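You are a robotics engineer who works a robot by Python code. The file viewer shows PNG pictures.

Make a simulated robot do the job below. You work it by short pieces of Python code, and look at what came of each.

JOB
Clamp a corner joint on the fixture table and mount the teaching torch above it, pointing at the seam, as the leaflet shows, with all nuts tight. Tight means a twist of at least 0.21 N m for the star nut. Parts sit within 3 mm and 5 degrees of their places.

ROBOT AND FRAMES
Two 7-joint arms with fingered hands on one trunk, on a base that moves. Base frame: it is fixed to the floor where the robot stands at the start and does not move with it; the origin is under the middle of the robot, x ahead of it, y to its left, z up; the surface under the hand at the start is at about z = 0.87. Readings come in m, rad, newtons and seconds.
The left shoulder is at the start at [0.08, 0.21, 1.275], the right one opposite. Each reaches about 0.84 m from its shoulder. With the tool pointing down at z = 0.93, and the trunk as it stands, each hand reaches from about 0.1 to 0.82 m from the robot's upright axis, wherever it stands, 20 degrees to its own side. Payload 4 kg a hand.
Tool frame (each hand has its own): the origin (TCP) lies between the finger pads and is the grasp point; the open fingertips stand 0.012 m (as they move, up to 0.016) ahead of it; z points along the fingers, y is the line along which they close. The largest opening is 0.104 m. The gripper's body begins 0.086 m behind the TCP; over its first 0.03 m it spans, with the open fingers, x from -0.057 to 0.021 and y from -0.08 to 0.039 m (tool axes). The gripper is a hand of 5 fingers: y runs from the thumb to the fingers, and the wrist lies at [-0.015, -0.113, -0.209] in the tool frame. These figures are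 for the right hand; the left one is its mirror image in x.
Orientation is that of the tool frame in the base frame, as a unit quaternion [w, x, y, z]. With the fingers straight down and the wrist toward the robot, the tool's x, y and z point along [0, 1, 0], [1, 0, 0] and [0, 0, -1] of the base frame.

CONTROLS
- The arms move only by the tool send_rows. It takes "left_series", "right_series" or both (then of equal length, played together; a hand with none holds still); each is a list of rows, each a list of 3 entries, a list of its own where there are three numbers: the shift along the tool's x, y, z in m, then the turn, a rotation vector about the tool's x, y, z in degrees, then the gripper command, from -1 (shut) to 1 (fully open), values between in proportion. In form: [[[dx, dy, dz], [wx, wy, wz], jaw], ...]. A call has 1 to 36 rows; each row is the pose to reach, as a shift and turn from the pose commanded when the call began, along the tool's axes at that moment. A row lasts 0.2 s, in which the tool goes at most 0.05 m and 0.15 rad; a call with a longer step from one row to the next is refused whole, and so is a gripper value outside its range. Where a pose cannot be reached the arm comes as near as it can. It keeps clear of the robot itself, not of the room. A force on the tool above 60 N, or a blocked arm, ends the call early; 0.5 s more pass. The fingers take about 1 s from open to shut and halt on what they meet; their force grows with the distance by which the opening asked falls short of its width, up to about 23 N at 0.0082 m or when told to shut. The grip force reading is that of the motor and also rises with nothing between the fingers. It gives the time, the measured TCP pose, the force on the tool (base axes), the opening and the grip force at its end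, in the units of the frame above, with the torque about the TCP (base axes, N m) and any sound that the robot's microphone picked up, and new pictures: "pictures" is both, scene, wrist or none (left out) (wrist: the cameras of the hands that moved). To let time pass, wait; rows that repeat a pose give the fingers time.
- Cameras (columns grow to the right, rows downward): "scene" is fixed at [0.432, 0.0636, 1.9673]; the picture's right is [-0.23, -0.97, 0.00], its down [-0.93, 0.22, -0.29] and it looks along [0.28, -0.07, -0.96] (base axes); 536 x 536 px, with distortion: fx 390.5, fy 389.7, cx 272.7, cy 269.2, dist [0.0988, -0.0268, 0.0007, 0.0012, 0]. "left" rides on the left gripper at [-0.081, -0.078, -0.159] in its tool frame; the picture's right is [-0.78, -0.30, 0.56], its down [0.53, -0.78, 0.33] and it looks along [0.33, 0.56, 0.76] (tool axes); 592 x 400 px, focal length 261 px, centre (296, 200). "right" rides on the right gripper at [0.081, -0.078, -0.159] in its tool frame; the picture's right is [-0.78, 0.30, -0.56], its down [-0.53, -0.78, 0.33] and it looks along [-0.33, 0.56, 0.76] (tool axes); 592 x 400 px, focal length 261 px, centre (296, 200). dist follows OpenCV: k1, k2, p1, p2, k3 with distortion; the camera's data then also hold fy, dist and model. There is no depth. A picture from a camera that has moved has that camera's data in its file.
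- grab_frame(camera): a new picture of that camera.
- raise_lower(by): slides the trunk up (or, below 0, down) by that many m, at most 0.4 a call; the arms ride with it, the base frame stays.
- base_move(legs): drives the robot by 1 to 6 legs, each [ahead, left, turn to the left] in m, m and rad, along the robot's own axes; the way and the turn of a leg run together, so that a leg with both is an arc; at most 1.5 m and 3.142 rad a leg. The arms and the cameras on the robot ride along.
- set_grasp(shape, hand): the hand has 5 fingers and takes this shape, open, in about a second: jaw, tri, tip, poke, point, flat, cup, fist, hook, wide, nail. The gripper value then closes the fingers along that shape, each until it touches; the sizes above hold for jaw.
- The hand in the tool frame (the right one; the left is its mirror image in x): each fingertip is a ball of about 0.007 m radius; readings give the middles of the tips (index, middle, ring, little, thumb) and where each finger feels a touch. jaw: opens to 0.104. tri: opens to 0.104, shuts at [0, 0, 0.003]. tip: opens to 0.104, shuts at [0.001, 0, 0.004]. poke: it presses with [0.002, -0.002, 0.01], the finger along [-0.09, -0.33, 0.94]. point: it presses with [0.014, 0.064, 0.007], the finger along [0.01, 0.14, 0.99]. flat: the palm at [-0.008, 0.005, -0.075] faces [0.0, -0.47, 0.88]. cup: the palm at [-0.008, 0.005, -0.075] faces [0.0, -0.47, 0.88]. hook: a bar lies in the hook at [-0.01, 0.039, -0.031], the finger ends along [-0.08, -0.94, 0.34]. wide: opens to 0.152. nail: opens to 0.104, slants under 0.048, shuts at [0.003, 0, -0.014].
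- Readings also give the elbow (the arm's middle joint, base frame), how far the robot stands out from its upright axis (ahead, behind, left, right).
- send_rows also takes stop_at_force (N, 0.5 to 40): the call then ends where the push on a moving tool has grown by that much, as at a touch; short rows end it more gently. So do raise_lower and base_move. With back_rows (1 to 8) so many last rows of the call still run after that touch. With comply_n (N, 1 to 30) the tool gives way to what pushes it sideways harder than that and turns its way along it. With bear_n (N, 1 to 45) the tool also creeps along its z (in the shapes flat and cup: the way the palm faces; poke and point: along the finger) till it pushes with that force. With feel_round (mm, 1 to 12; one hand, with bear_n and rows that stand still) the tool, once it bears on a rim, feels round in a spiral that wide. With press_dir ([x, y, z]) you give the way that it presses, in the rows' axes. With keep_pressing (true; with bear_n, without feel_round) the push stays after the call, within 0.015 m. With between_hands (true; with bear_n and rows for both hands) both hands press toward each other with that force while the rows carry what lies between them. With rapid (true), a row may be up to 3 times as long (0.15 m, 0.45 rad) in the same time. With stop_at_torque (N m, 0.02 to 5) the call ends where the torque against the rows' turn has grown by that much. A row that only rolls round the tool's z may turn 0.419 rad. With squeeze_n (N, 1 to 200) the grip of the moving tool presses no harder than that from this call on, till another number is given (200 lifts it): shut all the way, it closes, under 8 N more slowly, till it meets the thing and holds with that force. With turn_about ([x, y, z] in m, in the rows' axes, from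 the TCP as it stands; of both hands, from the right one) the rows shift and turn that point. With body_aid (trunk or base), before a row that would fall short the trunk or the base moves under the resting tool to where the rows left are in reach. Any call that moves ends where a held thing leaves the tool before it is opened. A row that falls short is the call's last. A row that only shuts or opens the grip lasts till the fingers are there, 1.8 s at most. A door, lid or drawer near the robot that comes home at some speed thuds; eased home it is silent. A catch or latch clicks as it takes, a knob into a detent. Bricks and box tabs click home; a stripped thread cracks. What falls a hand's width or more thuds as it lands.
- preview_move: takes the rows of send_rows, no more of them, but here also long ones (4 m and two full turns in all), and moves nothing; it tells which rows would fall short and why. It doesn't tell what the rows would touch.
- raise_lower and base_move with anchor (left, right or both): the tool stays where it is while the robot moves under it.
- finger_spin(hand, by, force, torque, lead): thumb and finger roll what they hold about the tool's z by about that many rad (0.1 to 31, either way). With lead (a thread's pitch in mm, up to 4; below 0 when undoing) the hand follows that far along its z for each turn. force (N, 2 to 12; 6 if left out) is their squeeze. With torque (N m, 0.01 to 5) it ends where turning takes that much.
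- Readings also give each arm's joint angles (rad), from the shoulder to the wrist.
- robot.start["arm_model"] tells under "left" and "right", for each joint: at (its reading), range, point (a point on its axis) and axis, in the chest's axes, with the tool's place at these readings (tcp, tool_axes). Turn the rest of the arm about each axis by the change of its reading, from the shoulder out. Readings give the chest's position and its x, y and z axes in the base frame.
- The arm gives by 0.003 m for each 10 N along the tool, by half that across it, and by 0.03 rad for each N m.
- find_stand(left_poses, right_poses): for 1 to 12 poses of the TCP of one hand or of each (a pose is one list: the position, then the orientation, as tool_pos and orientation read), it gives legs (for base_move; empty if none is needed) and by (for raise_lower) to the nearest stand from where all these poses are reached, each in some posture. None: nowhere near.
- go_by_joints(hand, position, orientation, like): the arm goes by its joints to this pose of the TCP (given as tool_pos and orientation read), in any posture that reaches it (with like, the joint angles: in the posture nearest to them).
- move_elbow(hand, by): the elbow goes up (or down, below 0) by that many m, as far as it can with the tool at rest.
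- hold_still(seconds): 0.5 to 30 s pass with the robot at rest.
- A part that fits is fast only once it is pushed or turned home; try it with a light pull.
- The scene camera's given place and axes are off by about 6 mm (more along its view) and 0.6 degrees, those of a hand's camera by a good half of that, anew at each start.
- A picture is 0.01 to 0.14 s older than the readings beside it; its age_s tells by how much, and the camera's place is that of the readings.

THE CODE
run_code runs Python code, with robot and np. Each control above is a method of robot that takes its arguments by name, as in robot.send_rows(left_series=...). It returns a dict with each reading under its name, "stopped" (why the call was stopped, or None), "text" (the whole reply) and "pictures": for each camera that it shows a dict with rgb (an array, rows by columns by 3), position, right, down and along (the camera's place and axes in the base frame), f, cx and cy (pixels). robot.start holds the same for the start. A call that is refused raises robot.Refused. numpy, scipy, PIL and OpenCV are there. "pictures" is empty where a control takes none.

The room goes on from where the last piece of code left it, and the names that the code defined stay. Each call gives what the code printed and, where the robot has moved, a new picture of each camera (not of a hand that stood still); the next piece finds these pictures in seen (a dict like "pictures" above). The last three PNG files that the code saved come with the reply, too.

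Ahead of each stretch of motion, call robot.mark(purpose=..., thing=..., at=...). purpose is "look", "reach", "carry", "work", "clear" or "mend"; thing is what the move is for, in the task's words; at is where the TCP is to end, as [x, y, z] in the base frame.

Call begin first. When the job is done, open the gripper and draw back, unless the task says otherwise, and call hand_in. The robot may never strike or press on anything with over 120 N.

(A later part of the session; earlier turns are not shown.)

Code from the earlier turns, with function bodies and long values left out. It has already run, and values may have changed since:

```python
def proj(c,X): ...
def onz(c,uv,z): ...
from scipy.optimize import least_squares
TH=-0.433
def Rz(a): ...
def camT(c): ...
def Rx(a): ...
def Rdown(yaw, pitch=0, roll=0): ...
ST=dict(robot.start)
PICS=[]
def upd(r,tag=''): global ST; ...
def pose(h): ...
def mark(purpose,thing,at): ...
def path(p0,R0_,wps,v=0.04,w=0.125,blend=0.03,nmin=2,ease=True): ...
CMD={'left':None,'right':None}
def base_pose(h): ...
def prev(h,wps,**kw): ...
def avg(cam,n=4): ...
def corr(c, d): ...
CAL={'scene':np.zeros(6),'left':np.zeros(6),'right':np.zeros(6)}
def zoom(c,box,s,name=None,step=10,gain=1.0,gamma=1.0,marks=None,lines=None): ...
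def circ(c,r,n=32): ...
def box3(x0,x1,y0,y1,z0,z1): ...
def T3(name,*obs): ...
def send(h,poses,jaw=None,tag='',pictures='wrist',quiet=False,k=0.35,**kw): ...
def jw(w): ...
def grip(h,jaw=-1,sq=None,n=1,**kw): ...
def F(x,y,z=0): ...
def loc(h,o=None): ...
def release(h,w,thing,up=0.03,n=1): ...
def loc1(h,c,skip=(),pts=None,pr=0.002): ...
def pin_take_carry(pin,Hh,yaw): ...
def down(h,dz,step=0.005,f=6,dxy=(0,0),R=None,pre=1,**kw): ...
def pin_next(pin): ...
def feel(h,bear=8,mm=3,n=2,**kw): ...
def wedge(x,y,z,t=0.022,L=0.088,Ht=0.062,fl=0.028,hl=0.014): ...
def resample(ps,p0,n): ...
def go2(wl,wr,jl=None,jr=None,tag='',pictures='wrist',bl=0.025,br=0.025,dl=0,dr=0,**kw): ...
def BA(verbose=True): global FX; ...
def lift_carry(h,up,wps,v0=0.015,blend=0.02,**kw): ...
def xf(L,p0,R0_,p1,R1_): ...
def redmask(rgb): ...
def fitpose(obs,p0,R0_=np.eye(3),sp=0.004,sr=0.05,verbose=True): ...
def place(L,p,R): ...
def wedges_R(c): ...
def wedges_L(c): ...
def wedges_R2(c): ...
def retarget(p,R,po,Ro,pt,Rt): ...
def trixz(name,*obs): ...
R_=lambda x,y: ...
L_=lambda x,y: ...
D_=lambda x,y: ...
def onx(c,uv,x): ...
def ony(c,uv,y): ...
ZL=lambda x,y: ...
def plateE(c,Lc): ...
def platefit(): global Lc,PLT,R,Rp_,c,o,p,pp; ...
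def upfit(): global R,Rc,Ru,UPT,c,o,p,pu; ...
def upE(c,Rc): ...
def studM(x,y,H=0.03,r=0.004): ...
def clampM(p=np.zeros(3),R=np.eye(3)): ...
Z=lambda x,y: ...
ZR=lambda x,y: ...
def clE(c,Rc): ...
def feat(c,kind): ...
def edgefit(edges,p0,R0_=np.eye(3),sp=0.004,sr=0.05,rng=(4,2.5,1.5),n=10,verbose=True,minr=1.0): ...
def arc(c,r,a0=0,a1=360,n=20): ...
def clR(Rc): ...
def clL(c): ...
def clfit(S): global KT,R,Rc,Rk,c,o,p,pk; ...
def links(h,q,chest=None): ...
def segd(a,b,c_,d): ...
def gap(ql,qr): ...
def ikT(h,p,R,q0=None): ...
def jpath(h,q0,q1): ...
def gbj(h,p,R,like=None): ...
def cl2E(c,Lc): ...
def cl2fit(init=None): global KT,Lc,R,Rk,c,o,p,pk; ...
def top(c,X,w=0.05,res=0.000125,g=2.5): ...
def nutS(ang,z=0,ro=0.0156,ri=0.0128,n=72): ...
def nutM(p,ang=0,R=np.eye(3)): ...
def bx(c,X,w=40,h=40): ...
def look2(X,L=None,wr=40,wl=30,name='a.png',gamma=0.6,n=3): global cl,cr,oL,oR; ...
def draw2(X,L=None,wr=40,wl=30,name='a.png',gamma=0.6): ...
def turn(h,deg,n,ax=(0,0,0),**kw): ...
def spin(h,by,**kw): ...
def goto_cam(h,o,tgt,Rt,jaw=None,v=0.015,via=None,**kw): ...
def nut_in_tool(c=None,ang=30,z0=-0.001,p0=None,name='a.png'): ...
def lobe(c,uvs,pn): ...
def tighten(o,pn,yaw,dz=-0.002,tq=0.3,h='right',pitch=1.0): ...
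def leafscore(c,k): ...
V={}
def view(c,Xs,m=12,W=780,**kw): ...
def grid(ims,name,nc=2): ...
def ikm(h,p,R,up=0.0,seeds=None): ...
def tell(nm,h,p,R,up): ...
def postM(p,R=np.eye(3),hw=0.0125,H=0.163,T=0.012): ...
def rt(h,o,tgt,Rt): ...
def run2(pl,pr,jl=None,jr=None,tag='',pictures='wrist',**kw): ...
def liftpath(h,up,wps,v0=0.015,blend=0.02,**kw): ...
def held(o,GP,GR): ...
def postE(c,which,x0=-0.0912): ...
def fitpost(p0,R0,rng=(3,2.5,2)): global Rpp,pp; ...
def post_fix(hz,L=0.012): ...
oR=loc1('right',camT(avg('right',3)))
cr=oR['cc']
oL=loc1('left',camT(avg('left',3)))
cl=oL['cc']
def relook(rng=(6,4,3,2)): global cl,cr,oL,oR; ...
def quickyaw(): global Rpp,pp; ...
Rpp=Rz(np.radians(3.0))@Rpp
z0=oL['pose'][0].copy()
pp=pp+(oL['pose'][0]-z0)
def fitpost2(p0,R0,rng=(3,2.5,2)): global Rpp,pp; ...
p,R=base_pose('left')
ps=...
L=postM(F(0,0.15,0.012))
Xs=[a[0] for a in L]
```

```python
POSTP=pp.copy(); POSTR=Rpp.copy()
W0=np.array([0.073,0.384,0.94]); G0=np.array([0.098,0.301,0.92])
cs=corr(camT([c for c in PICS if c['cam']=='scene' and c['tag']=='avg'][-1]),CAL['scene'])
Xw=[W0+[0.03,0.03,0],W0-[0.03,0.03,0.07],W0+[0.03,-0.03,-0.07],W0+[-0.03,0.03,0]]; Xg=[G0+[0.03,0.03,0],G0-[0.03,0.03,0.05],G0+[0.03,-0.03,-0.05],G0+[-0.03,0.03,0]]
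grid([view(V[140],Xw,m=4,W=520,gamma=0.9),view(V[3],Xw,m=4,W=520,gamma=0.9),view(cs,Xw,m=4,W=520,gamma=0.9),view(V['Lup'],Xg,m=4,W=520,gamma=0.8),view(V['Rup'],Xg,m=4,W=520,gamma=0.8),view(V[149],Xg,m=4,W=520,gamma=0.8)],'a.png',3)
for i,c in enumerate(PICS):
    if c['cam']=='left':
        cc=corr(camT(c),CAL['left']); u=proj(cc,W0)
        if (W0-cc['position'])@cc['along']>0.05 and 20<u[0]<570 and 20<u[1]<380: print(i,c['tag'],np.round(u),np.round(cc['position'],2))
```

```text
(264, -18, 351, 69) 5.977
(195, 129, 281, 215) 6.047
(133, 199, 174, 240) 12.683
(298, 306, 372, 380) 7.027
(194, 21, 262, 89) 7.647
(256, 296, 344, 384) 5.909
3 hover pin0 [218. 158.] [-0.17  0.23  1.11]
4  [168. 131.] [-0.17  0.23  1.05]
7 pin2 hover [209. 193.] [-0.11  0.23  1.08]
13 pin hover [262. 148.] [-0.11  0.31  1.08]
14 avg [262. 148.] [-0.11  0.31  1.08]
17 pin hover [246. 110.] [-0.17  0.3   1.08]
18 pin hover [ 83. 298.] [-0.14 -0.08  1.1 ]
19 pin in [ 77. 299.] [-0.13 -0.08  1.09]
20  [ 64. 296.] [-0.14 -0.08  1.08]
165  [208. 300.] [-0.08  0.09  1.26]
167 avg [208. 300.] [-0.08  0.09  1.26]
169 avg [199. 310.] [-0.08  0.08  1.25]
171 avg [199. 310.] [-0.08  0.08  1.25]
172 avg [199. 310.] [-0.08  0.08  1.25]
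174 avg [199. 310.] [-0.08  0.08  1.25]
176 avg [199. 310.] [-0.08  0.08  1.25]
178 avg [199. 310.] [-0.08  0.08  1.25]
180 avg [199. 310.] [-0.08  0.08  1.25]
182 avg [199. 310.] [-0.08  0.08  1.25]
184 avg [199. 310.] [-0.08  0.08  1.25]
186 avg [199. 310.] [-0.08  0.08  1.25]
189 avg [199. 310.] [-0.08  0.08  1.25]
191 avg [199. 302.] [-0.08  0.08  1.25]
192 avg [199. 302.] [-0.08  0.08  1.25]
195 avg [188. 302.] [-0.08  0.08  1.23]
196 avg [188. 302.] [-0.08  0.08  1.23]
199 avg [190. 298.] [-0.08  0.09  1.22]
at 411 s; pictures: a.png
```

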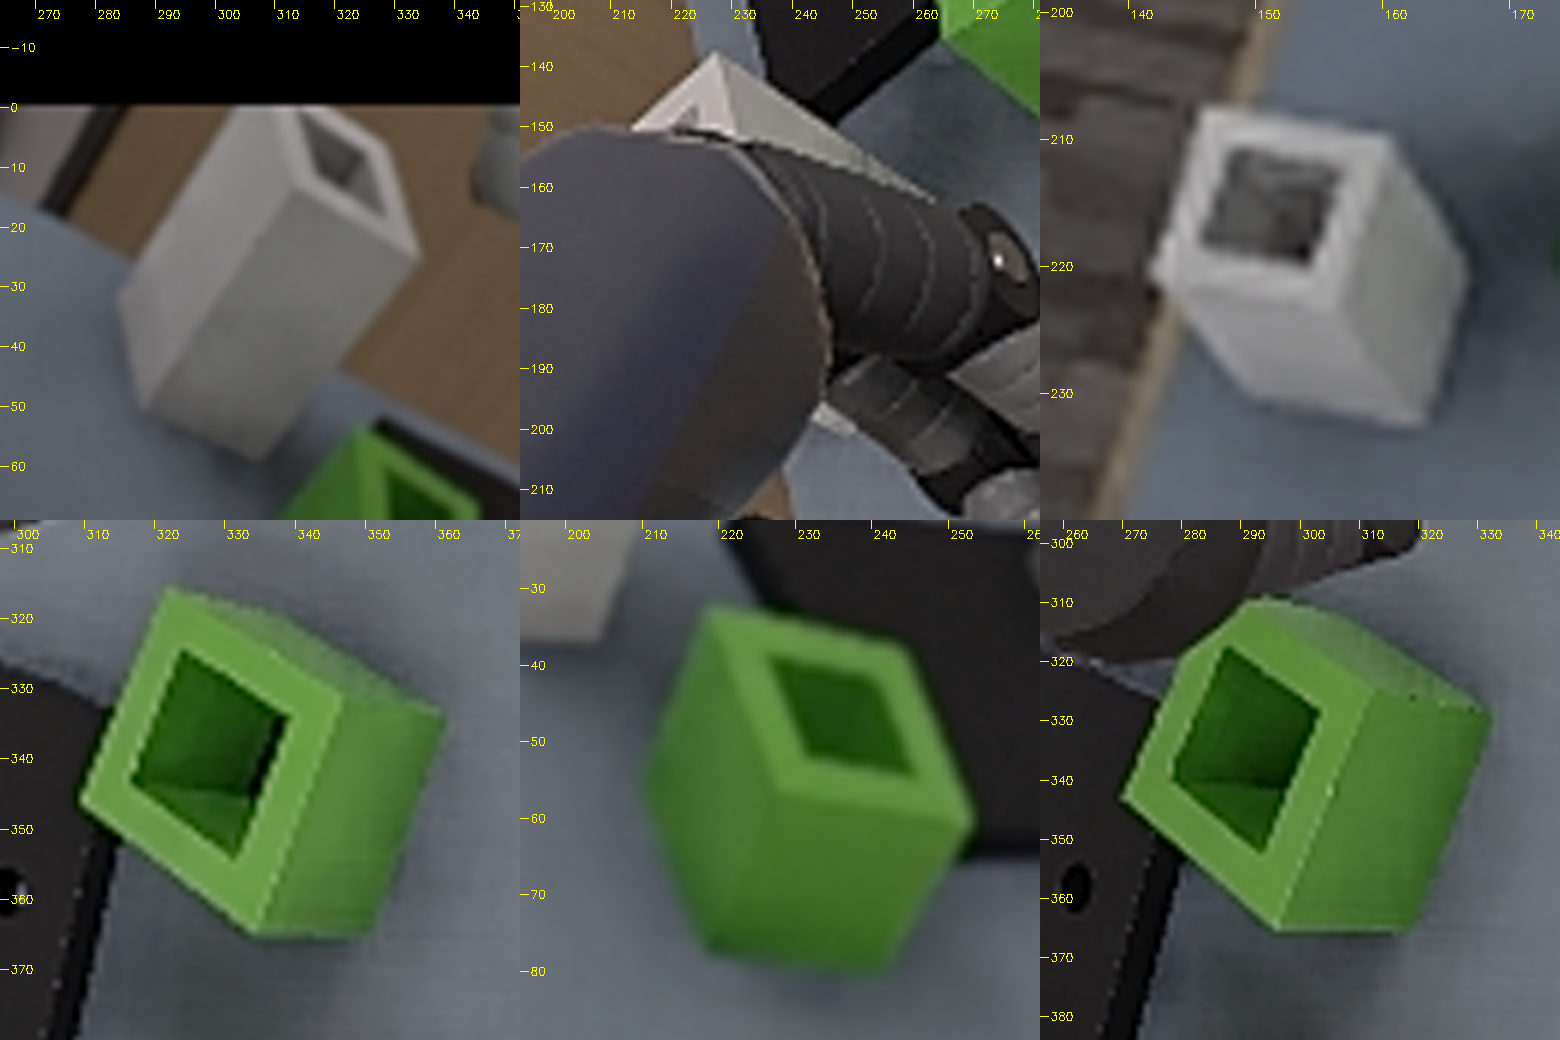

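```python
def Z(b,s,x,y): return (b[0]+x/s,b[1]+y/s)
def fitbox(obs,c0,H0,w0=0.02,yaw0=0):
    def res(x):
        R=Rz(x[3]); return np.concatenate([proj(c,x[:3]+R@np.array([a*x[4],b*x[4],-z*x[5]]) if abs(a)==1 else x[:3]+R@np.array([np.sign(a)*x[6],np.sign(b)*x[6],0]))-uv for c,(a,b,z),uv in obs]+[[(x[6]-0.013)/0.003]])
    s=least_squares(res,np.r_[c0,yaw0,w0,H0,0.013],x_scale=0.001,loss='soft_l1'); x=s.x
    print('top',x[:3],'yaw %.1f'%np.degrees(x[3]),'half',round(x[4],4),'H',round(x[5],4),'inner',round(x[6],4),np.round(s.fun,1)); return x
b1,s1=(264,-18),5.977; b3,s3=(133,199),12.683
xw=fitbox([(V[140],(-1,-1,0),Z(b1,s1,293,190)),(V[140],(1,-1,0),Z(b1,s1,421,259)),(V[140],(-1,-1,1),Z(b1,s1,139,408)),(V[140],(1,-1,1),Z(b1,s1,259,461)),(V[140],(-1,1,1),Z(b1,s1,117,298)),(V[140],(.5,-.5,0),Z(b1,s1,388,214)),(V[140],(-.5,-.5,0),Z(b1,s1,310,170)),
 (V[3],(1,-1,0),Z((195,129),6.047,197,52)),
 (cs,(1,1,0),Z(b3,s3,162,105)),(cs,(1,-1,0),Z(b3,s3,350,135)),(cs,(-1,1,0),Z(b3,s3,108,275)),(cs,(-1,-1,0),Z(b3,s3,295,312)),(cs,(-1,-1,1),Z(b3,s3,385,428))],W0,0.07)
b4,s4=(298,306),7.027; b5,s5=(194,21),7.647; b6,s6=(256,296),5.909
xg=fitbox([(V['Lup'],(1,-1,0),Z(b4,s4,165,67)),(V['Lup'],(1,1,0),Z(b4,s4,79,283)),(V['Lup'],(-1,1,0),Z(b4,s4,256,418)),(V['Lup'],(-1,-1,0),Z(b4,s4,342,174)),(V['Lup'],(-1,-1,1),Z(b4,s4,447,195)),(V['Lup'],(-1,1,1),Z(b4,s4,372,418)),
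 (V['Lup'],(.5,-.5,0),Z(b4,s4,183,128)),(V['Lup'],(.5,.5,0),Z(b4,s4,129,262)),(V['Lup'],(-.5,.5,0),Z(b4,s4,235,341)),(V['Lup'],(-.5,-.5,0),Z(b4,s4,291,197)),
 (V['Rup'],(-1,1,0),Z(b5,s5,186,84)),(V['Rup'],(1,1,0),Z(b5,s5,385,125)),(V['Rup'],(1,-1,0),Z(b5,s5,455,305)),(V['Rup'],(-1,-1,0),Z(b5,s5,258,275)),(V['Rup'],(-1,-1,1),Z(b5,s5,187,432)),(V['Rup'],(1,-1,1),Z(b5,s5,365,455)),
 (V[149],(1,1,0),Z(b6,s6,82,277)),(V[149],(-1,1,0),Z(b6,s6,238,412)),(V[149],(-1,-1,0),Z(b6,s6,335,168))],G0,0.05)
cc=loc1('left',camT(PICS[171]))['cc']
grid([view(cc,[oR['pose'][0]],m=25,W=600,gamma=0.6,lines=[circ(oR['pose'][0]+[0,0,0.002],0.004)]),view(cr,[oR['pose'][0]],m=30,W=600,gamma=0.6,lines=[circ(oR['pose'][0]+[0,0,0.002],0.004)])],'a.png')
```

```text
top [0.0719 0.3841 0.9399] yaw 0.5 half 0.0212 H 0.0698 inner 0.012 [ 0.4 -1.1 -0.1 -0.   0.1  0.   0.   0.3 -0.4 -0.5 -0.2  0.6  1.   0.7  0.   0.3  0.  -0.  -0.1  0.3  0.   0.1  0.1 -0.1 -0.2  0.3 -0.3]
top [0.0991 0.3017 0.9149] yaw -10.8 half 0.0212 H 0.0432 inner 0.0128 [-0.  -0.4 -0.1  0.1  0.1 -0.2  0.6 -0.   0.1 -0.  -0.5 -0.  -0.2 -0.  -0.   0.1  0.3 -0.1 -0.1 -0.1 -0.   0.2 -0.6  0.8 -0.4 -0.1  0.2 -0.6 -0.5  0.2  0.2
 -0.1 -0.2  0.4 -0.4  0.1 -0.2 -0.2 -0.1]
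  loc1 n=7 [0.0026 0.1418 1.0878] [-2.63  1.66 -6.47] d [-0.8 -0.7  0.9 -0.4  0.5  0.1]
(537, 125, 587, 175) 12.0
(260, 216, 320, 276) 10.0
at 411 s; pictures: a.png
```

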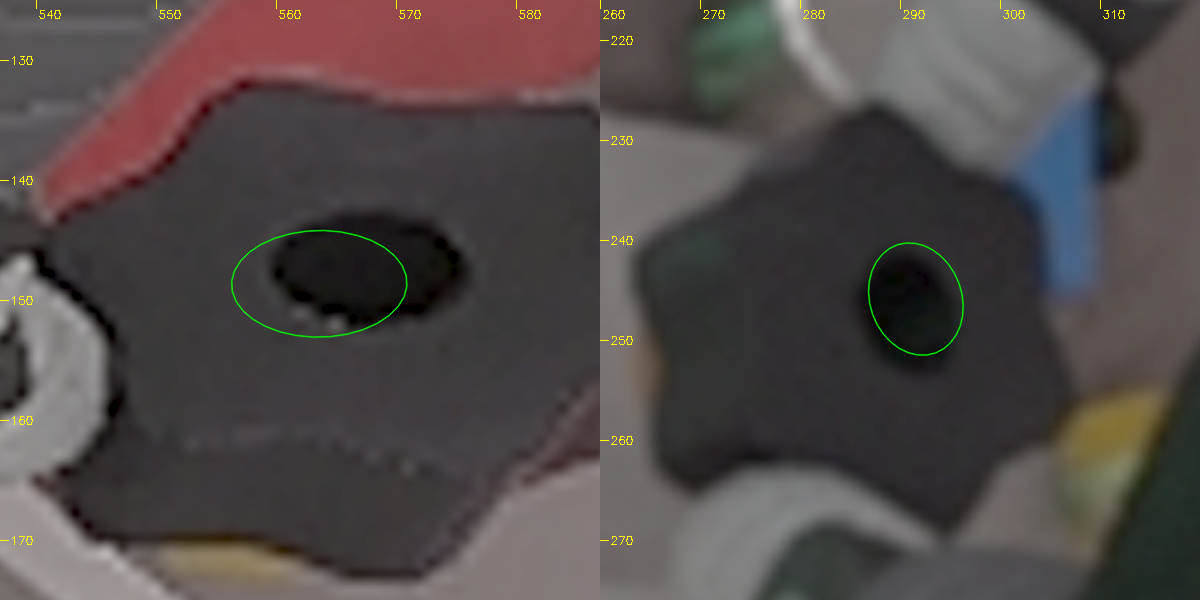

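```python
pn=T3('nut',(cr,(290.9,247.6)),(cc,(567.8,147.3))); NOFF=oR['pose'][1].T@(pn-oR['pose'][0]); print('nut in tool',NOFF)
S3=F(-0.075,0.125,0)
ql=ikT('left',np.array([0.0719,0.3841,0.975]),Rdown(0.5,3,0))
print('left',np.round(ql[0],2),ql[1:])
for yaw in (15,0,-25,-50):
    q,ep,er,el,m=ikm('right',[S3[0],S3[1],0.945],Rdown(yaw,1.5,0)); print(yaw,np.round(q,2),ep,er,np.round(el,2),gap(ql[0],q))
Rn=Rdown(5,1.5,0)
wr=[(np.array([-0.07,0.05,1.015]),Rdown(25,1.5,0)),(np.array([S3[0]-0.002,S3[1]-0.003,0.995]),Rn),(np.array([S3[0],S3[1],0.961]),Rn)]
prev('right',wr)
```

```text
nut [-0.0032 -0.0617  1.0193] [[0.2, 0.1], [0.1, 0.2]]
nut in tool [ 0.0005 -0.002  -0.0032]
left [ 0.85  0.38 -0.4   1.52  0.43 -1.23 -0.42] (np.float64(0.0), np.float64(0.0), array([-0.3098,  0.2859,  1.07  ]))
15 [-0.69  0.28 -0.4   1.55 -0.38 -1.34  0.83] 0.0 0.0 [-0.32 -0.18  1.06] [(np.float64(0.075), 'fore', 'cam'), (np.float64(0.092), 'upper', 'cam'), (np.float64(0.127), 'upper', 'fore')]
0 [-0.87  0.34 -0.26  1.46 -0.51 -1.48  1.09] 0.0 0.0 [-0.31 -0.15  1.07] [(np.float64(0.061), 'fore', 'cam'), (np.float64(0.096), 'upper', 'cam'), (np.float64(0.099), 'upper', 'fore')]
-25 [-1.    0.49 -0.18  1.26 -0.6  -1.72  1.49] 0.0 0.0 [-0.3  -0.11  1.08] [(np.float64(0.055), 'fore', 'cam'), (np.float64(0.068), 'upper', 'fore'), (np.float64(0.07), 'upper', 'hand')]
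-50 [-1.3   0.69  0.37  0.99 -0.89 -1.8   1.75] 0.0 0.0 [-0.33 -0.04  1.11] [(np.float64(0.035), 'cam', 'cam'), (np.float64(0.038), 'fore', 'fore'), (np.float64(0.04), 'fore', 'hand')]
12 every row is in reach
right fingertips at the last pose, as now bent (base frame): [[0.749, 0.106, 0.956], [0.724, 0.105, 1.018], [0.715, 0.091, 1.024], [0.711, 0.079, 1.03], [0.711, 0.12, 0.956]]
at 411 s; pictures: scene
```

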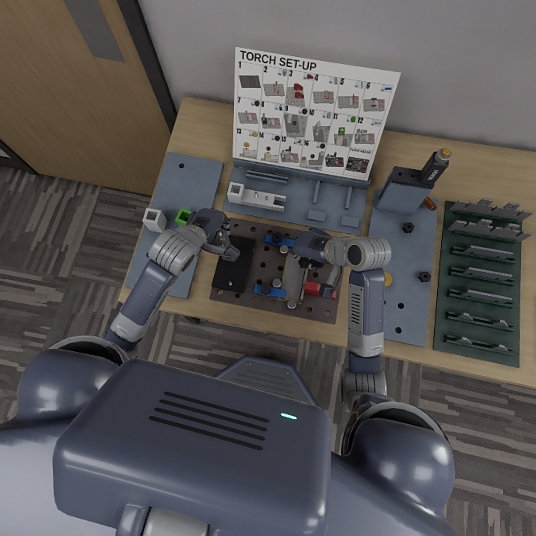

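```python
release('left',0.05,'post',up=0.075)
p,R=base_pose('left'); WS=xw[:3].copy(); Rw=Rdown(0.5,3,0); Rn=Rdown(10,1.5,0)
pl=liftpath('left',0.045,[(p+[0,0.004,0.075],R),(np.array([0.02,0.23,1.135]),Rdown(0,3,-3)),(WS+[-0.004,-0.015,0.11],Rw),(WS+[0,0,0.05],Rw),(WS+[0,0,0.03],Rw)],v0=0.025,blend=0.025)
tn=np.array([S3[0],S3[1],0.9625])-Rn@NOFF
wr=[(np.array([-0.07,0.05,1.015]),Rdown(28,1.5,0)),(tn+[-0.002,-0.003,0.035],Rn),(tn+[0,0,0.002],Rn)]
pr=path(*base_pose('right'),wr,blend=0.025); pr=[base_pose('right')]*8+pr; print(len(pl),len(pr))
mark('carry','star nut',[S3[0],S3[1],0.942])
n=max(len(pl),len(pr)); jl=[jw(0.05+0.016*min(1,max(0,(k-5)/5))) for k in range(n)]
r=run2(pl,pr,jl=jl,padl=True)
relook()
def sleeveM(p,R,H,w=0.0212,wi=0.0128): return place(box3(-w,w,-w,w,-H,0)+[[[-wi,-wi,0],[wi,-wi,0],[wi,wi,0],[-wi,wi,0],[-wi,-wi,0]]],p,R)
pn=oR['pose'][0]+oR['pose'][1]@NOFF; print('nut-stud',pn-S3)
Lw=sleeveM(WS,Rz(xw[3]),0.07)
grid([view(cl,[a[0] for a in Lw],gamma=0.9,lines=Lw),view(cr,[pn,S3+[0,0,0.012]],m=30,gamma=0.6,lines=[circ(pn,0.004),circ(S3+[0,0,0.012],0.004),circ(S3+[0,0,0.025],0.004)])],'a.png')
```

```text
15 19
t418.0 left p [0.069  0.3836 0.9703] ypr [ 0.6  2.9 -0.1] F [ 0.5  0.3 -0.1] M [-0.01 -0.02 -0.01] w 0.0666 gf 0.0 q [ 1.26  0.51 -0.99  1.53  0.58 -1.12 -0.22] stop: None
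    right_touch: [[-0.0002, 0.0137, 0.0042], -, -, -, [-0.0007, -0.0152, 0.0033]] | left joints allow a turn about the tool's z of: [2.618, -3.316] | right joints allow a turn about the tool's z of: [2.269, -3.84]
    meas-cmd mm [-2.8 -0.5  0.4]
t418.0 right p [-0.0727  0.1238  0.9593] ypr [10.   1.5  0.1] F [0.3 0.3 0.1] M [ 0.01 -0.03 -0.02] w 0.0247 gf 9.6 q [-0.52  0.34 -0.65  1.57 -0.35 -1.46  0.98] stop: None
    right_touch: [[-0.0002, 0.0137, 0.0042], -, -, -, [-0.0007, -0.0152, 0.0033]] | left joints allow a turn about the tool's z of: [2.618, -3.316] | right joints allow a turn about the tool's z of: [2.269, -3.84]
    meas-cmd mm [-1.9 -0.9 -2.1]
  loc1 n=4 [-0.0722  0.1233  0.958 ] [10.05  1.49  0.2 ] d [ 1.5 -0.9  1.2 -0.1 -0.3 -0.7]
  loc1 n=0 [0.0691 0.3846 0.9707] [0.67 2.88 0.01] d [0. 0. 0. 0. 0. 0.]
nut-stud [-0.0014 -0.0015  0.0547]
(317, 228, 397, 308) 9.75
(231, 207, 320, 296) 8.764
at 418 s; pictures: scene, right, left, a.png
```

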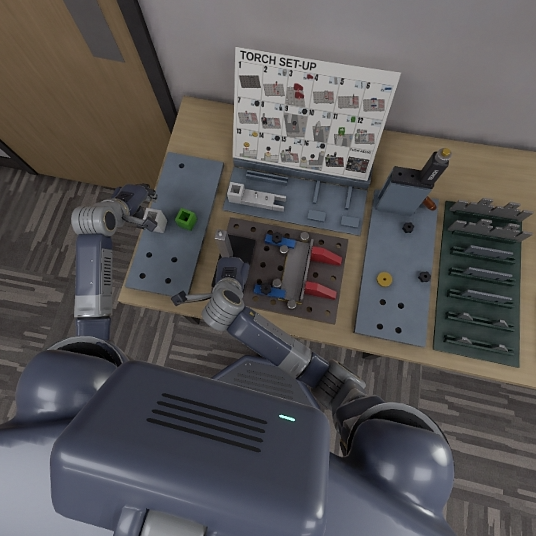

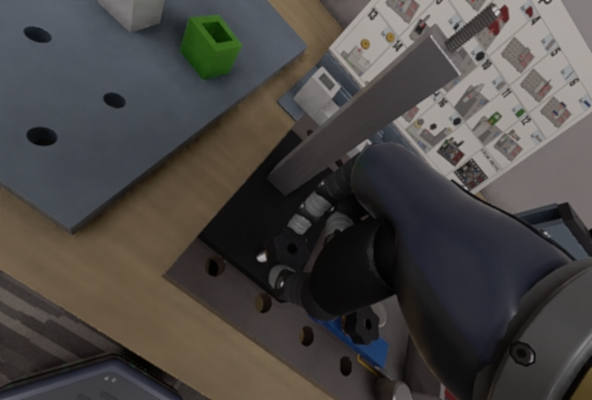

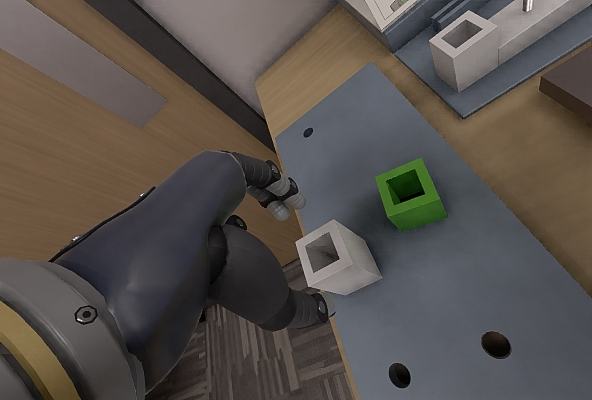

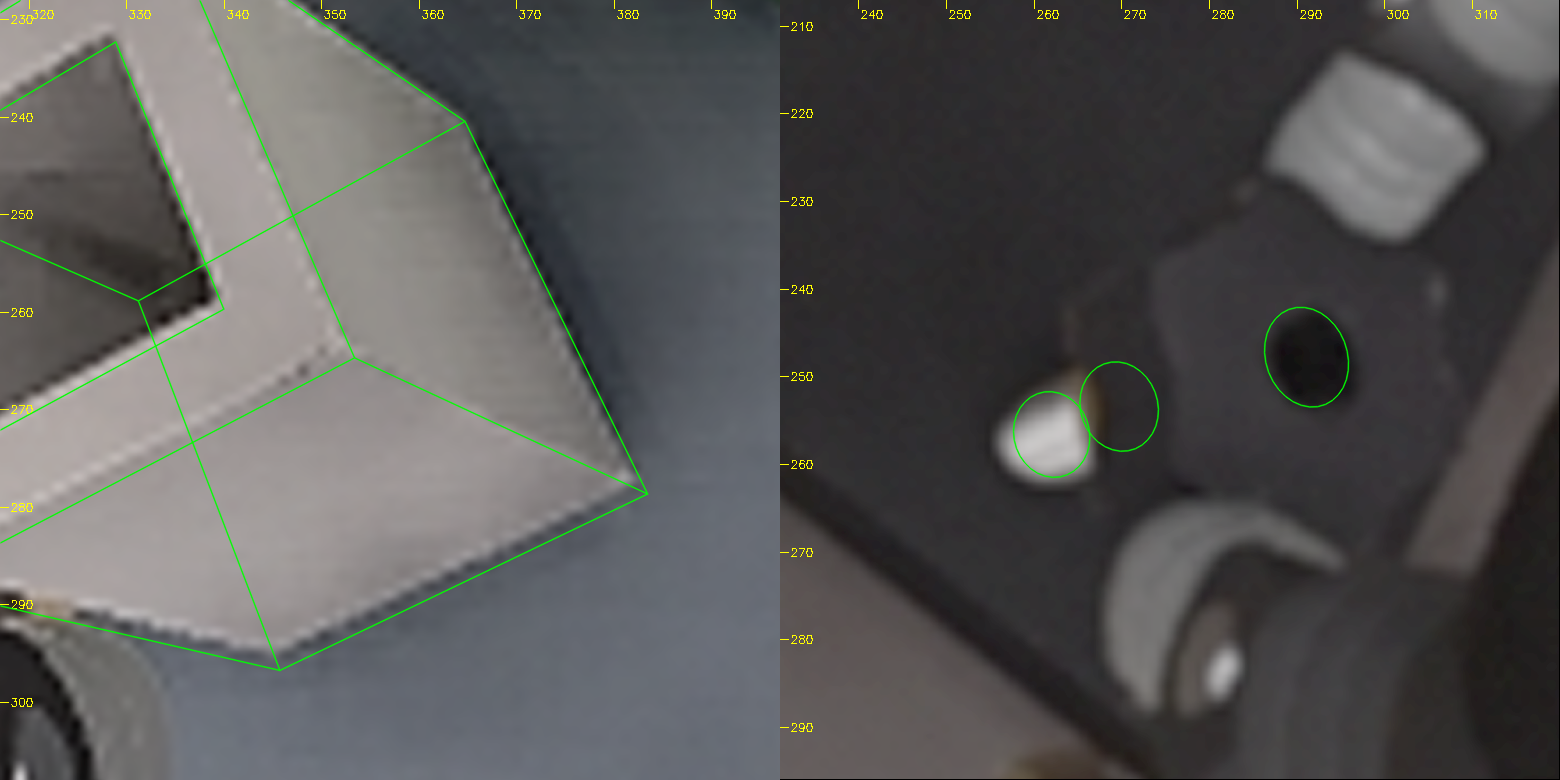

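```python
d=S3[:2]-pn[:2]
p,R=base_pose('right')
ps=[(p+np.r_[d*0.9,-0.002],R),(p+np.r_[d*0.9,-0.004],R)]+[(p+np.r_[d*0.9,-z],R) for z in (0.007,0.010,0.013,0.016,0.019)]
r=send('right',ps,stop_at_force=3,pictures='none')
oR=loc1('right',camT(avg('right',3))); cr=oR['cc']; print(oR['pose'][0]+oR['pose'][1]@NOFF-S3)
grid([view(cr,[S3+[0,0,0.038]],m=40,gamma=0.5,lines=[circ(S3+[0,0,0.038],0.004),circ(S3+[0,0,0.016],0.010)])],'a.png',1)
```

```text
t420.1 right p [-0.0694  0.124   0.9439] ypr [10.   1.5 -0.1] F [-0.6 -0.4  0.6] M [ 0.01 -0.05 -0.01] w 0.0253 gf 10.6 q [-0.53  0.34 -0.65  1.52 -0.36 -1.42  1.  ] stop: stopped in row 7 (right hand): the force on the tool changed by as much as was asked; the commanded pose now lies on the row's line, as far along as the tool got
    right_touch: [[-0.0005, 0.0144, 0.0043], -, -, -, [-0.0011, -0.0162, 0.003]] | right joints allow a turn about the tool's z of: [2.269, -3.665] | stopped in row 7 (right hand): the force on the tool changed by as much as was asked; the commanded pose now lies on the row's line, as far along as the tool got
    meas-cmd mm [ 0.8 -1.8  2.3]  fk-cmd [-3.  -0.6  2.7]
  loc1 n=3 [-0.071   0.1258  0.9415] [10.    1.32  0.01] d [ 1.3 -1.8 -0.  -0.1 -0.3 -0.5]
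[-0.0002  0.0011  0.0383]
(252, 208, 332, 288) 9.75
at 420 s; pictures: scene, right, a.png
```

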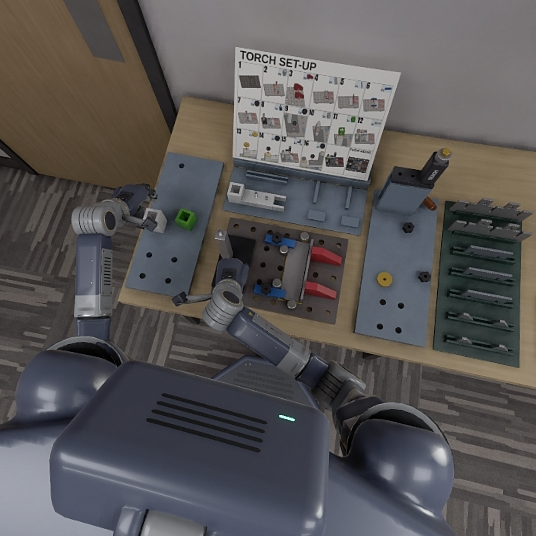

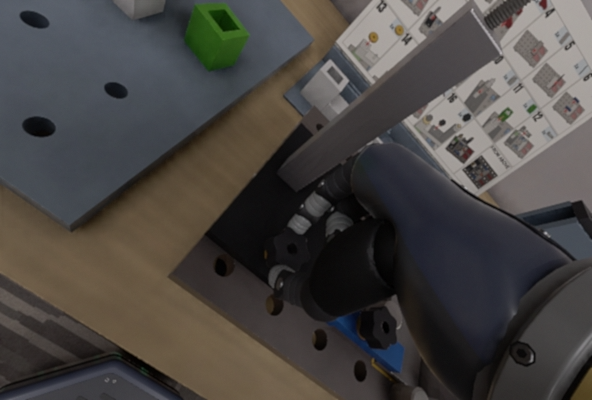

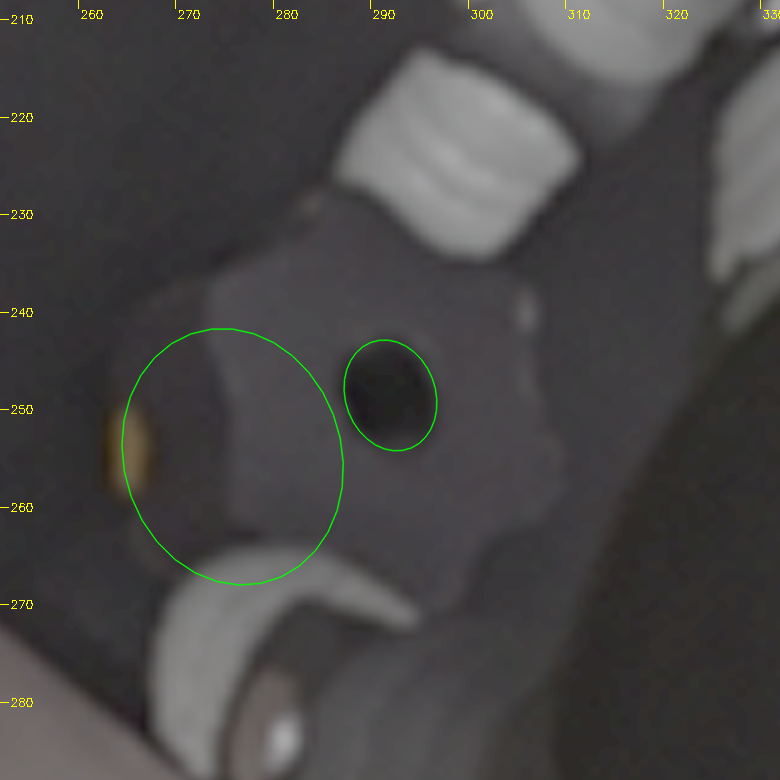

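```python
mark('work','star nut',[S3[0],S3[1],0.938])
r=spin('right',21.5,lead=1.25)
oR=loc1('right',camT(avg('right',4))); cr=oR['cc']
pn=S3+[0,0,0.034]
grid([view(cr,[pn],m=40,gamma=0.45,gain=1.3,lines=[circ(pn,0.004),circ(S3+[0,0,0.012],0.010)])],'a.png',1)
```

```text
t514.9 right p [-0.0587  0.1293  0.9426] ypr [-42.5   1.7   3.4] F [-0.6  0.6 -0.5] M [0.03 0.03 0.  ] w 0.0567 gf 0.0 q [-0.92  0.61 -0.34  1.08 -0.48 -1.84  1.85] stop: None
    left_mean force: [-0.08, -0.06, -0.16] | right_mean force: [1.71, 0.11, 0.98] | fingers rolled: 21.502 | strokes: 32
dt 94.79999999999995
  loc1 n=1 [-0.0597  0.1277  0.9407] [-42.4    1.72   3.47] d [ 0.9  0.6  0.6  0.2 -0.3 -0. ]
(259, 223, 339, 303) 9.75
at 515 s; pictures: scene, right, a.png
```

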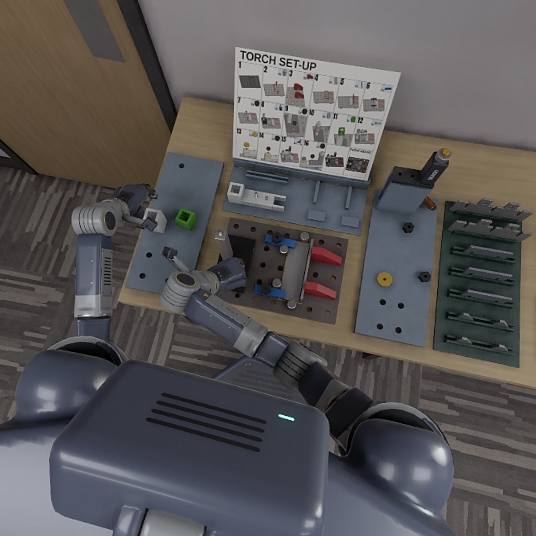

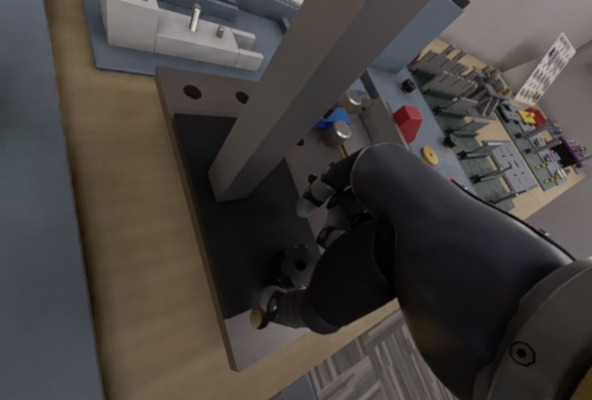

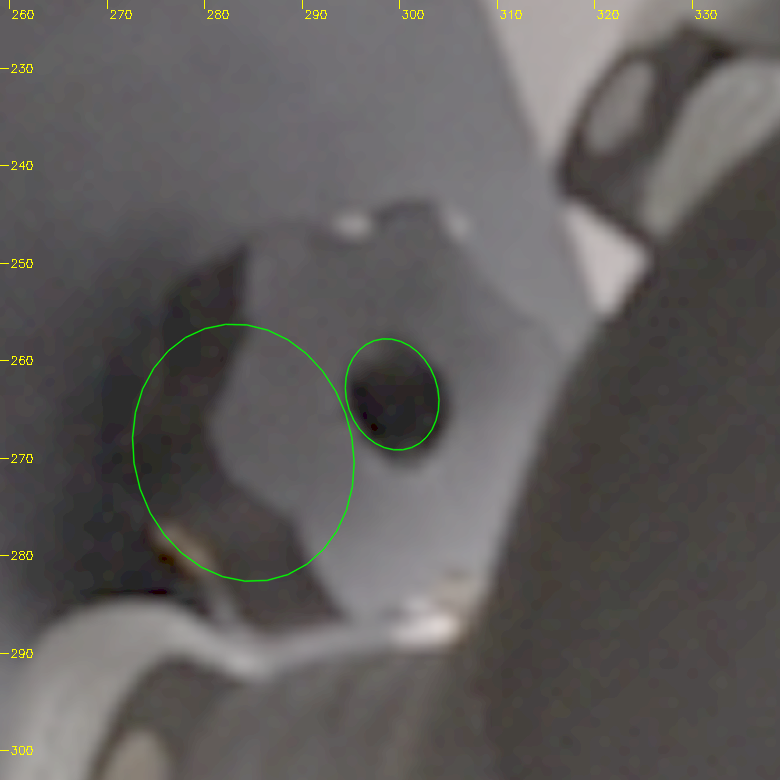

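```python
print([l for l in r['text'].split('\n') if 'sound' in l or 'crack' in l or 'heard' in l])
pn=S3+[0,0,0.034]; q=onz(cr,(300.2,265),pn[2]); print(q-pn)
print(lobe(cr,[(284.5,247.5),(280.5,268),(302.5,243.5),(319,259.5),(295,287)],q))
L=postM(POSTP,POSTR)
cs=corr(camT(avg('scene',3)),CAL['scene'])
grid([view(cr,np.vstack(L[12:24]),gamma=0.5,gain=1.2,lines=L+nutM(q,30)),view(cs,np.vstack(L),gamma=0.6,lines=L)],'a.png')
```

```text
[]
[-0.0013 -0.0003  0.    ]
(np.float64(24.918942409253955), array([27. , 20.6, 29.1, 26.7, 21.1]))
(145, -184, 617, 288) 1.653
(189, 216, 277, 304) 8.864
at 515 s; pictures: a.png
```

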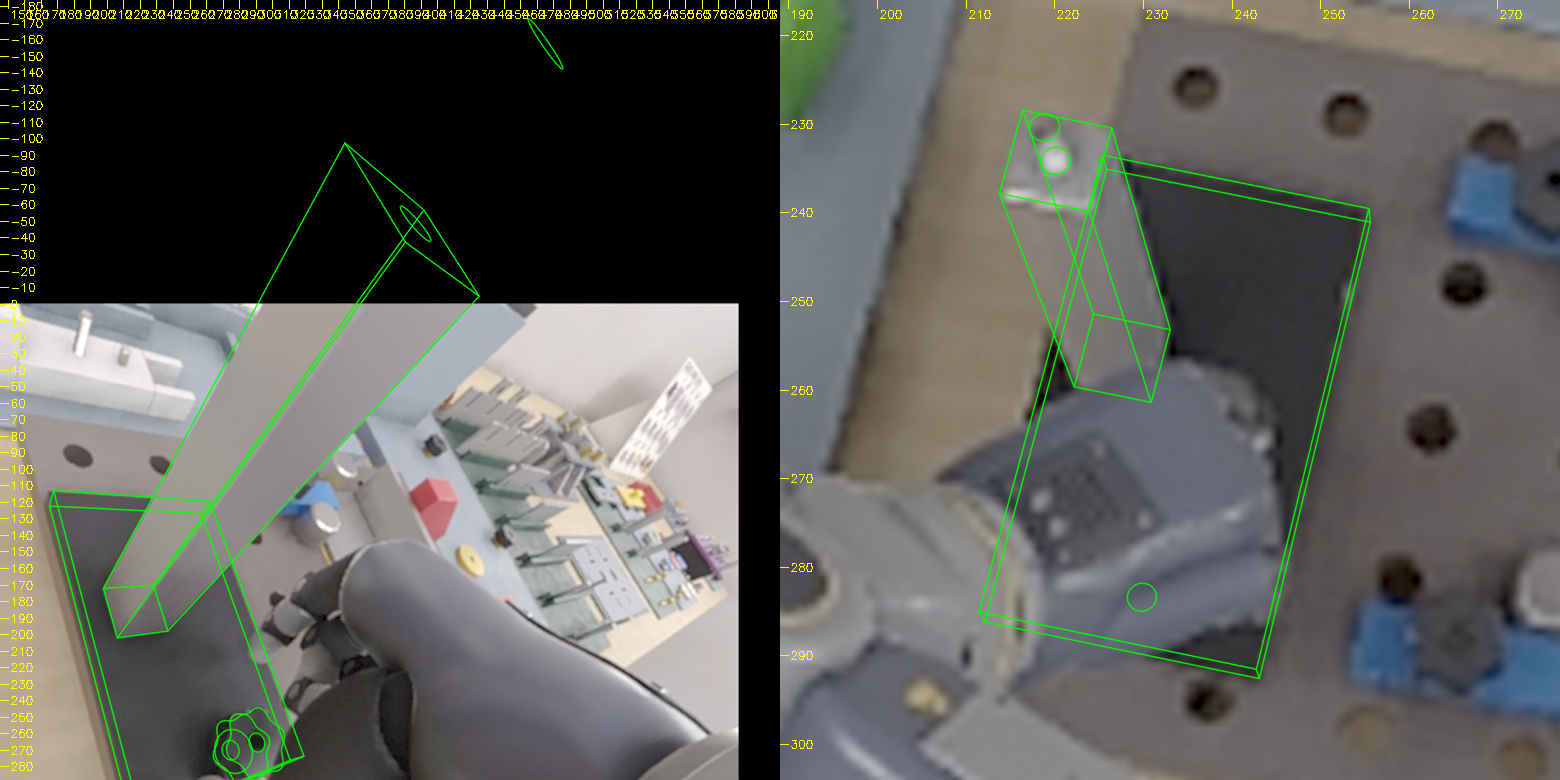

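```python
def tighten(o,pn,yaw,dz=-0.002,tq=0.3,h='right',pitch=1.0,sweep=60):
    mark('work','star nut',pn+[0,0,dz]); CMD[h]=None
    w0=ST[h+'_grip_width']; pp_,RR=rt(h,o,pn+[0,0,dz],Rdown(yaw,pitch,0))
    ps=path(*base_pose(h),[(pp_,RR)],v=0.012,nmin=3); n=len(ps)
    js=[jw(0.042 if w0<0.045 else w0+(0.042-w0)*(k+1)/n) for k in range(n)]
    send(h,ps,js,pictures='none')
    o2=loc1(h,camT(avg(h,2))); e=o2['pose'][0]-pn; print('off',e)
    if np.linalg.norm(e[:2])>0.003: return False
    grip(h,-1,sq=200,pictures='none')
    r=turn(h,sweep,int(sweep/3),stop_at_torque=tq); return r
r=tighten(oR,(q+pn)/2,-5,sweep=42)
oR=loc1('right',camT(avg('right',4))); cr=oR['cc']
grid([view(cr,[pn],m=40,gamma=0.45,gain=1.3,lines=[circ(pn,0.004),circ(S3+[0,0,0.012],0.010)])],'a.png',1)
```

```text
t517.0 right p [-0.0752  0.1249  0.9395] ypr [-4.8  0.8 -0. ] F [0.1 1.2 0.7] M [-0.02  0.04 -0.01] w 0.0414 gf 0.1 q [-0.74  0.39 -0.47  1.42 -0.46 -1.56  1.24] stop: None
    right joints allow a turn about the tool's z of: [1.92, -4.014]
    meas-cmd mm [-1.6 -1.9 -0.7]  fk-cmd [-3.  -1.4  0.1]
  loc1 n=2 [-0.0747  0.125   0.9373] [-4.93  0.69 -0.04] d [ 1.   0.2  1.2  0.  -0.3 -0.5]
off [-0.0012  0.0003 -0.0031]
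t518.5 right p [-0.0752  0.1251  0.9391] ypr [-5.2  0.8 -0.2] F [ 0.7  1.8 -0.8] M [-0.04 -0.04 -0.04] w 0.0281 gf 22.6 q [-0.75  0.39 -0.47  1.42 -0.46 -1.56  1.24] stop: None
    left_mean force: [0.07, 0.1, -0.21] | right_mean force: [0.89, -0.1, 0.23] | right_touch: [[0.0054, 0.0172, 0.004], -, -, -, [-0.0016, -0.0132, 0.0025]] | right joints allow a turn about the tool's z of: [1.92, -4.014]
    meas-cmd mm [-1.  -1.  -0.9]  fk-cmd [-2.7 -0.2 -0.2]
    tips [[0.0063, 0.0198, 0.004], [-0.0091, -0.0043, -0.0523], [-0.0248, -0.0074, -0.061], [-0.0353, -0.0069, -0.0659], [0.0012, -0.0185, 0.0017]]
t520.7 right p [-0.0722  0.1312  0.9399] ypr [-17.2   0.8   0.8] F [4.6 5.6 0.3] M [-0.03  0.02  0.26] w 0.0244 gf 23.2 q [-0.82  0.47 -0.44  1.31 -0.47 -1.67  1.46] stop: stopped in row 5 (right hand): the torque grew by the amount asked; the commanded pose is now the measured one
    right_touch: [[0.0005, 0.0164, 0.0033], -, -, -, [0.0003, -0.0114, 0.002]] | right joints allow a turn about the tool's z of: [1.745, -4.189] | stopped in row 5 (right hand): the torque grew by the amount asked; the commanded pose is now the measured one
  loc1 n=2 [-0.0723  0.1314  0.9373] [-17.19   0.87   0.75] d [ 1.4 -0.2  1.1  0.3 -0.8 -1. ]
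(260, 208, 340, 288) 9.75
at 521 s; pictures: scene, right, a.png
```

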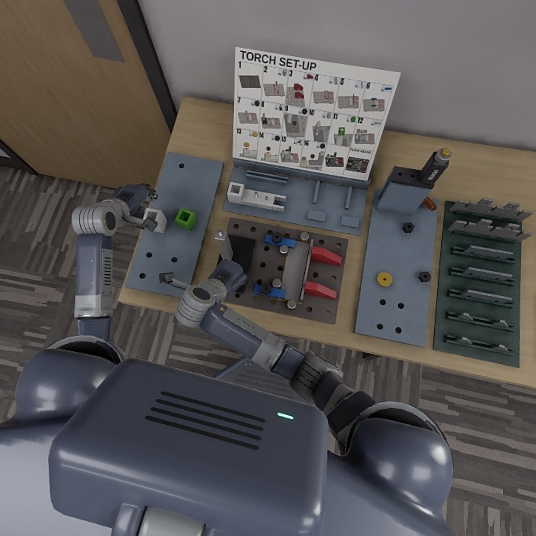

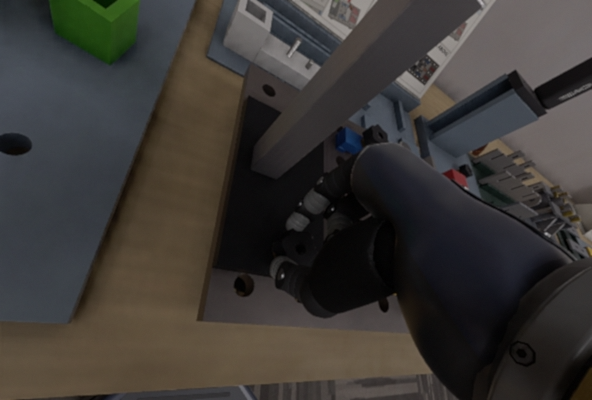

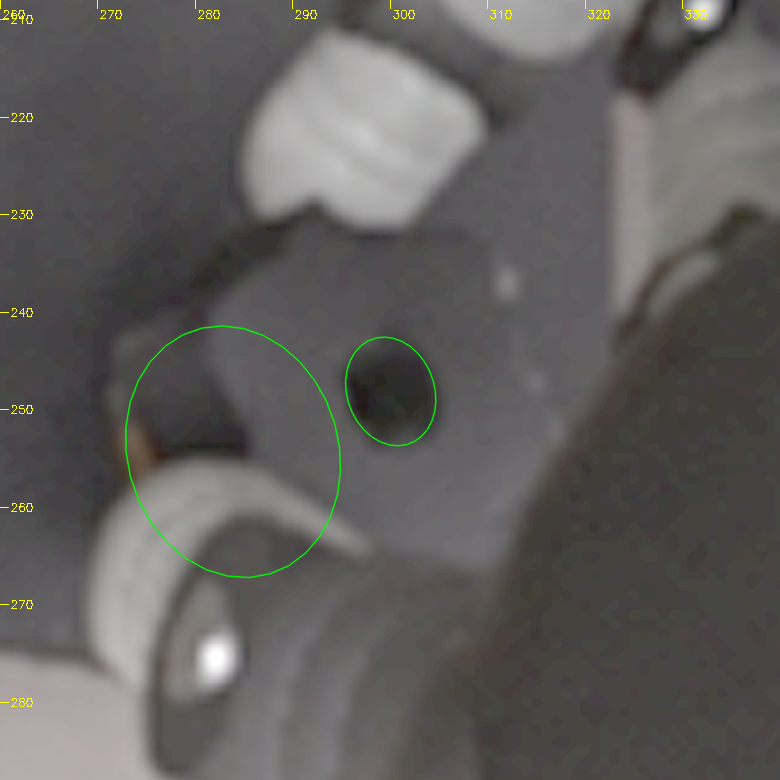

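```python
print(lobe(cr,[(292.5,228.3),(281.3,242.5),(311,234.5)],pn))
c_prev=[c for c in PICS if c['cam']=='right' and c['tag']=='avg'][-2]
o_=loc1('right',camT(c_prev)); 
grid([view(o_['cc'],[pn],m=35,gamma=0.45,gain=1.3,lines=[nutS(25)+pn]),view(cr,[pn],m=35,gamma=0.45,gain=1.3,lines=[nutS(25)+pn])],'a.png')
```

```text
(np.float64(25.974275889573775), array([28.5, 26.8, 22.5]))
  loc1 n=2 [-0.0747  0.125   0.9373] [-4.93  0.69 -0.04] d [ 1.   0.2  1.2  0.  -0.3 -0.5]
(258, 208, 328, 278) 11.143
(265, 213, 335, 283) 11.143
at 521 s; pictures: a.png
```

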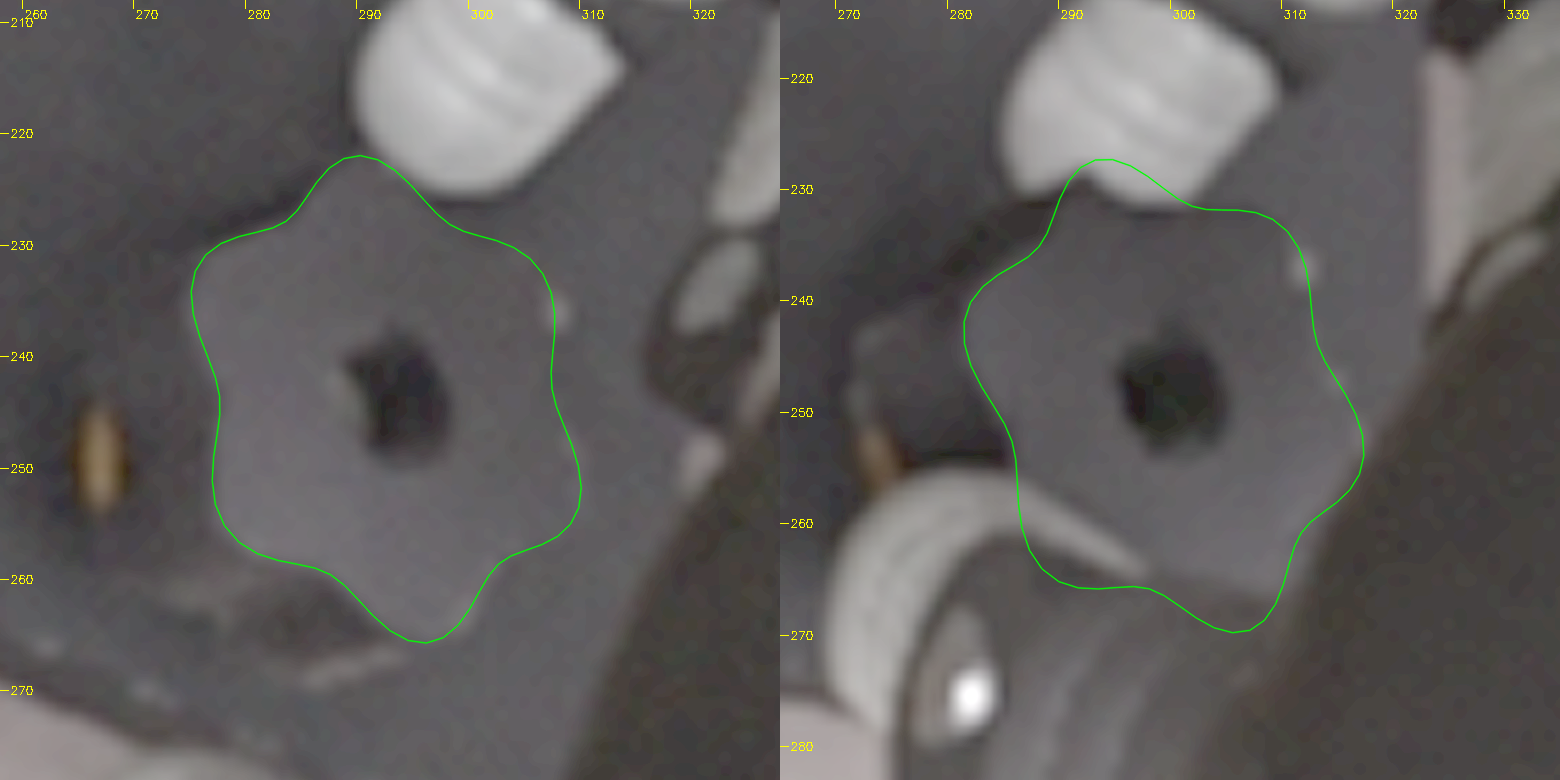

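```python
def nut_torque(h,pn,pc,n=4):
    M=[];Fo=[]
    for i in range(n):
        r=upd(robot.hold_still(seconds=0.5)); M.append(np.array(r[h+'_wrist_torque'])@Rz(TH)); Fo.append(np.array(r[h+'_mean force'])@Rz(TH))
    M=np.mean(M,0);Fo=np.mean(Fo,0); t=M+np.cross(pc-pn,Fo); print('M',M,'F',Fo,'about nut',t[2]); return t[2]
nut_torque('right',pn,oR['pose'][0]);
```

```text
M [0.0138 0.0119 0.23  ] F [ 3.3833  4.8772 -0.09  ] about nut 0.21092361682901622
at 523 s; pictures: scene
```

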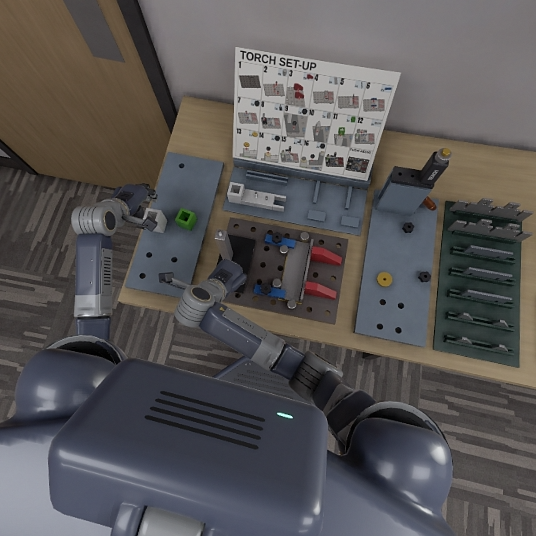

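```python
p,R=pose('right'); CMD['right']=None
ps=[(p+np.array([-0.0005,-0.004,0])*min(1,k/3),Rz(np.radians(-2.0*k))@R) for k in range(1,7)]
r=send('right',ps,stop_at_torque=0.09,pictures='none')
oR=loc1('right',camT(avg('right',3))); cr=oR['cc']
nut_torque('right',pn,oR['pose'][0],n=2)
grid([view(cr,[pn],m=35,gamma=0.45,gain=1.3,lines=[nutS(25)+pn])],'a.png',1)
```

```text
t523.8 right p [-0.0726  0.1315  0.9384] ypr [-20.5   0.9   1.6] F [ 3.1  5.7 -0.3] M [ 0.05 -0.02  0.26] w 0.0238 gf 22.9 q [-0.84  0.48 -0.43  1.29 -0.48 -1.69  1.52] stop: stopped in row 4 (right hand): the torque grew by the amount asked; the commanded pose is now the measured one
    right_touch: [[0.0004, 0.0157, 0.0034], -, -, -, [0.0009, -0.0115, 0.0023]] | right joints allow a turn about the tool's z of: [1.745, -4.189] | stopped in row 4 (right hand): the torque grew by the amount asked; the commanded pose is now the measured one
    meas-cmd mm [ 0.2  4.  -1.5]  fk-cmd [-1.4  6.6 -0.5]
  loc1 n=3 [-0.0718  0.1319  0.9374] [-20.55   0.84   1.64] d [-0.1 -1.   1.8  0.8 -1.1 -2.3]
M [0.0122 0.0332 0.07  ] F [11.5097  4.8082 -0.105 ] about nut -0.005432265277378959
(265, 213, 335, 283) 11.143
at 525 s; pictures: scene, right, a.png
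```

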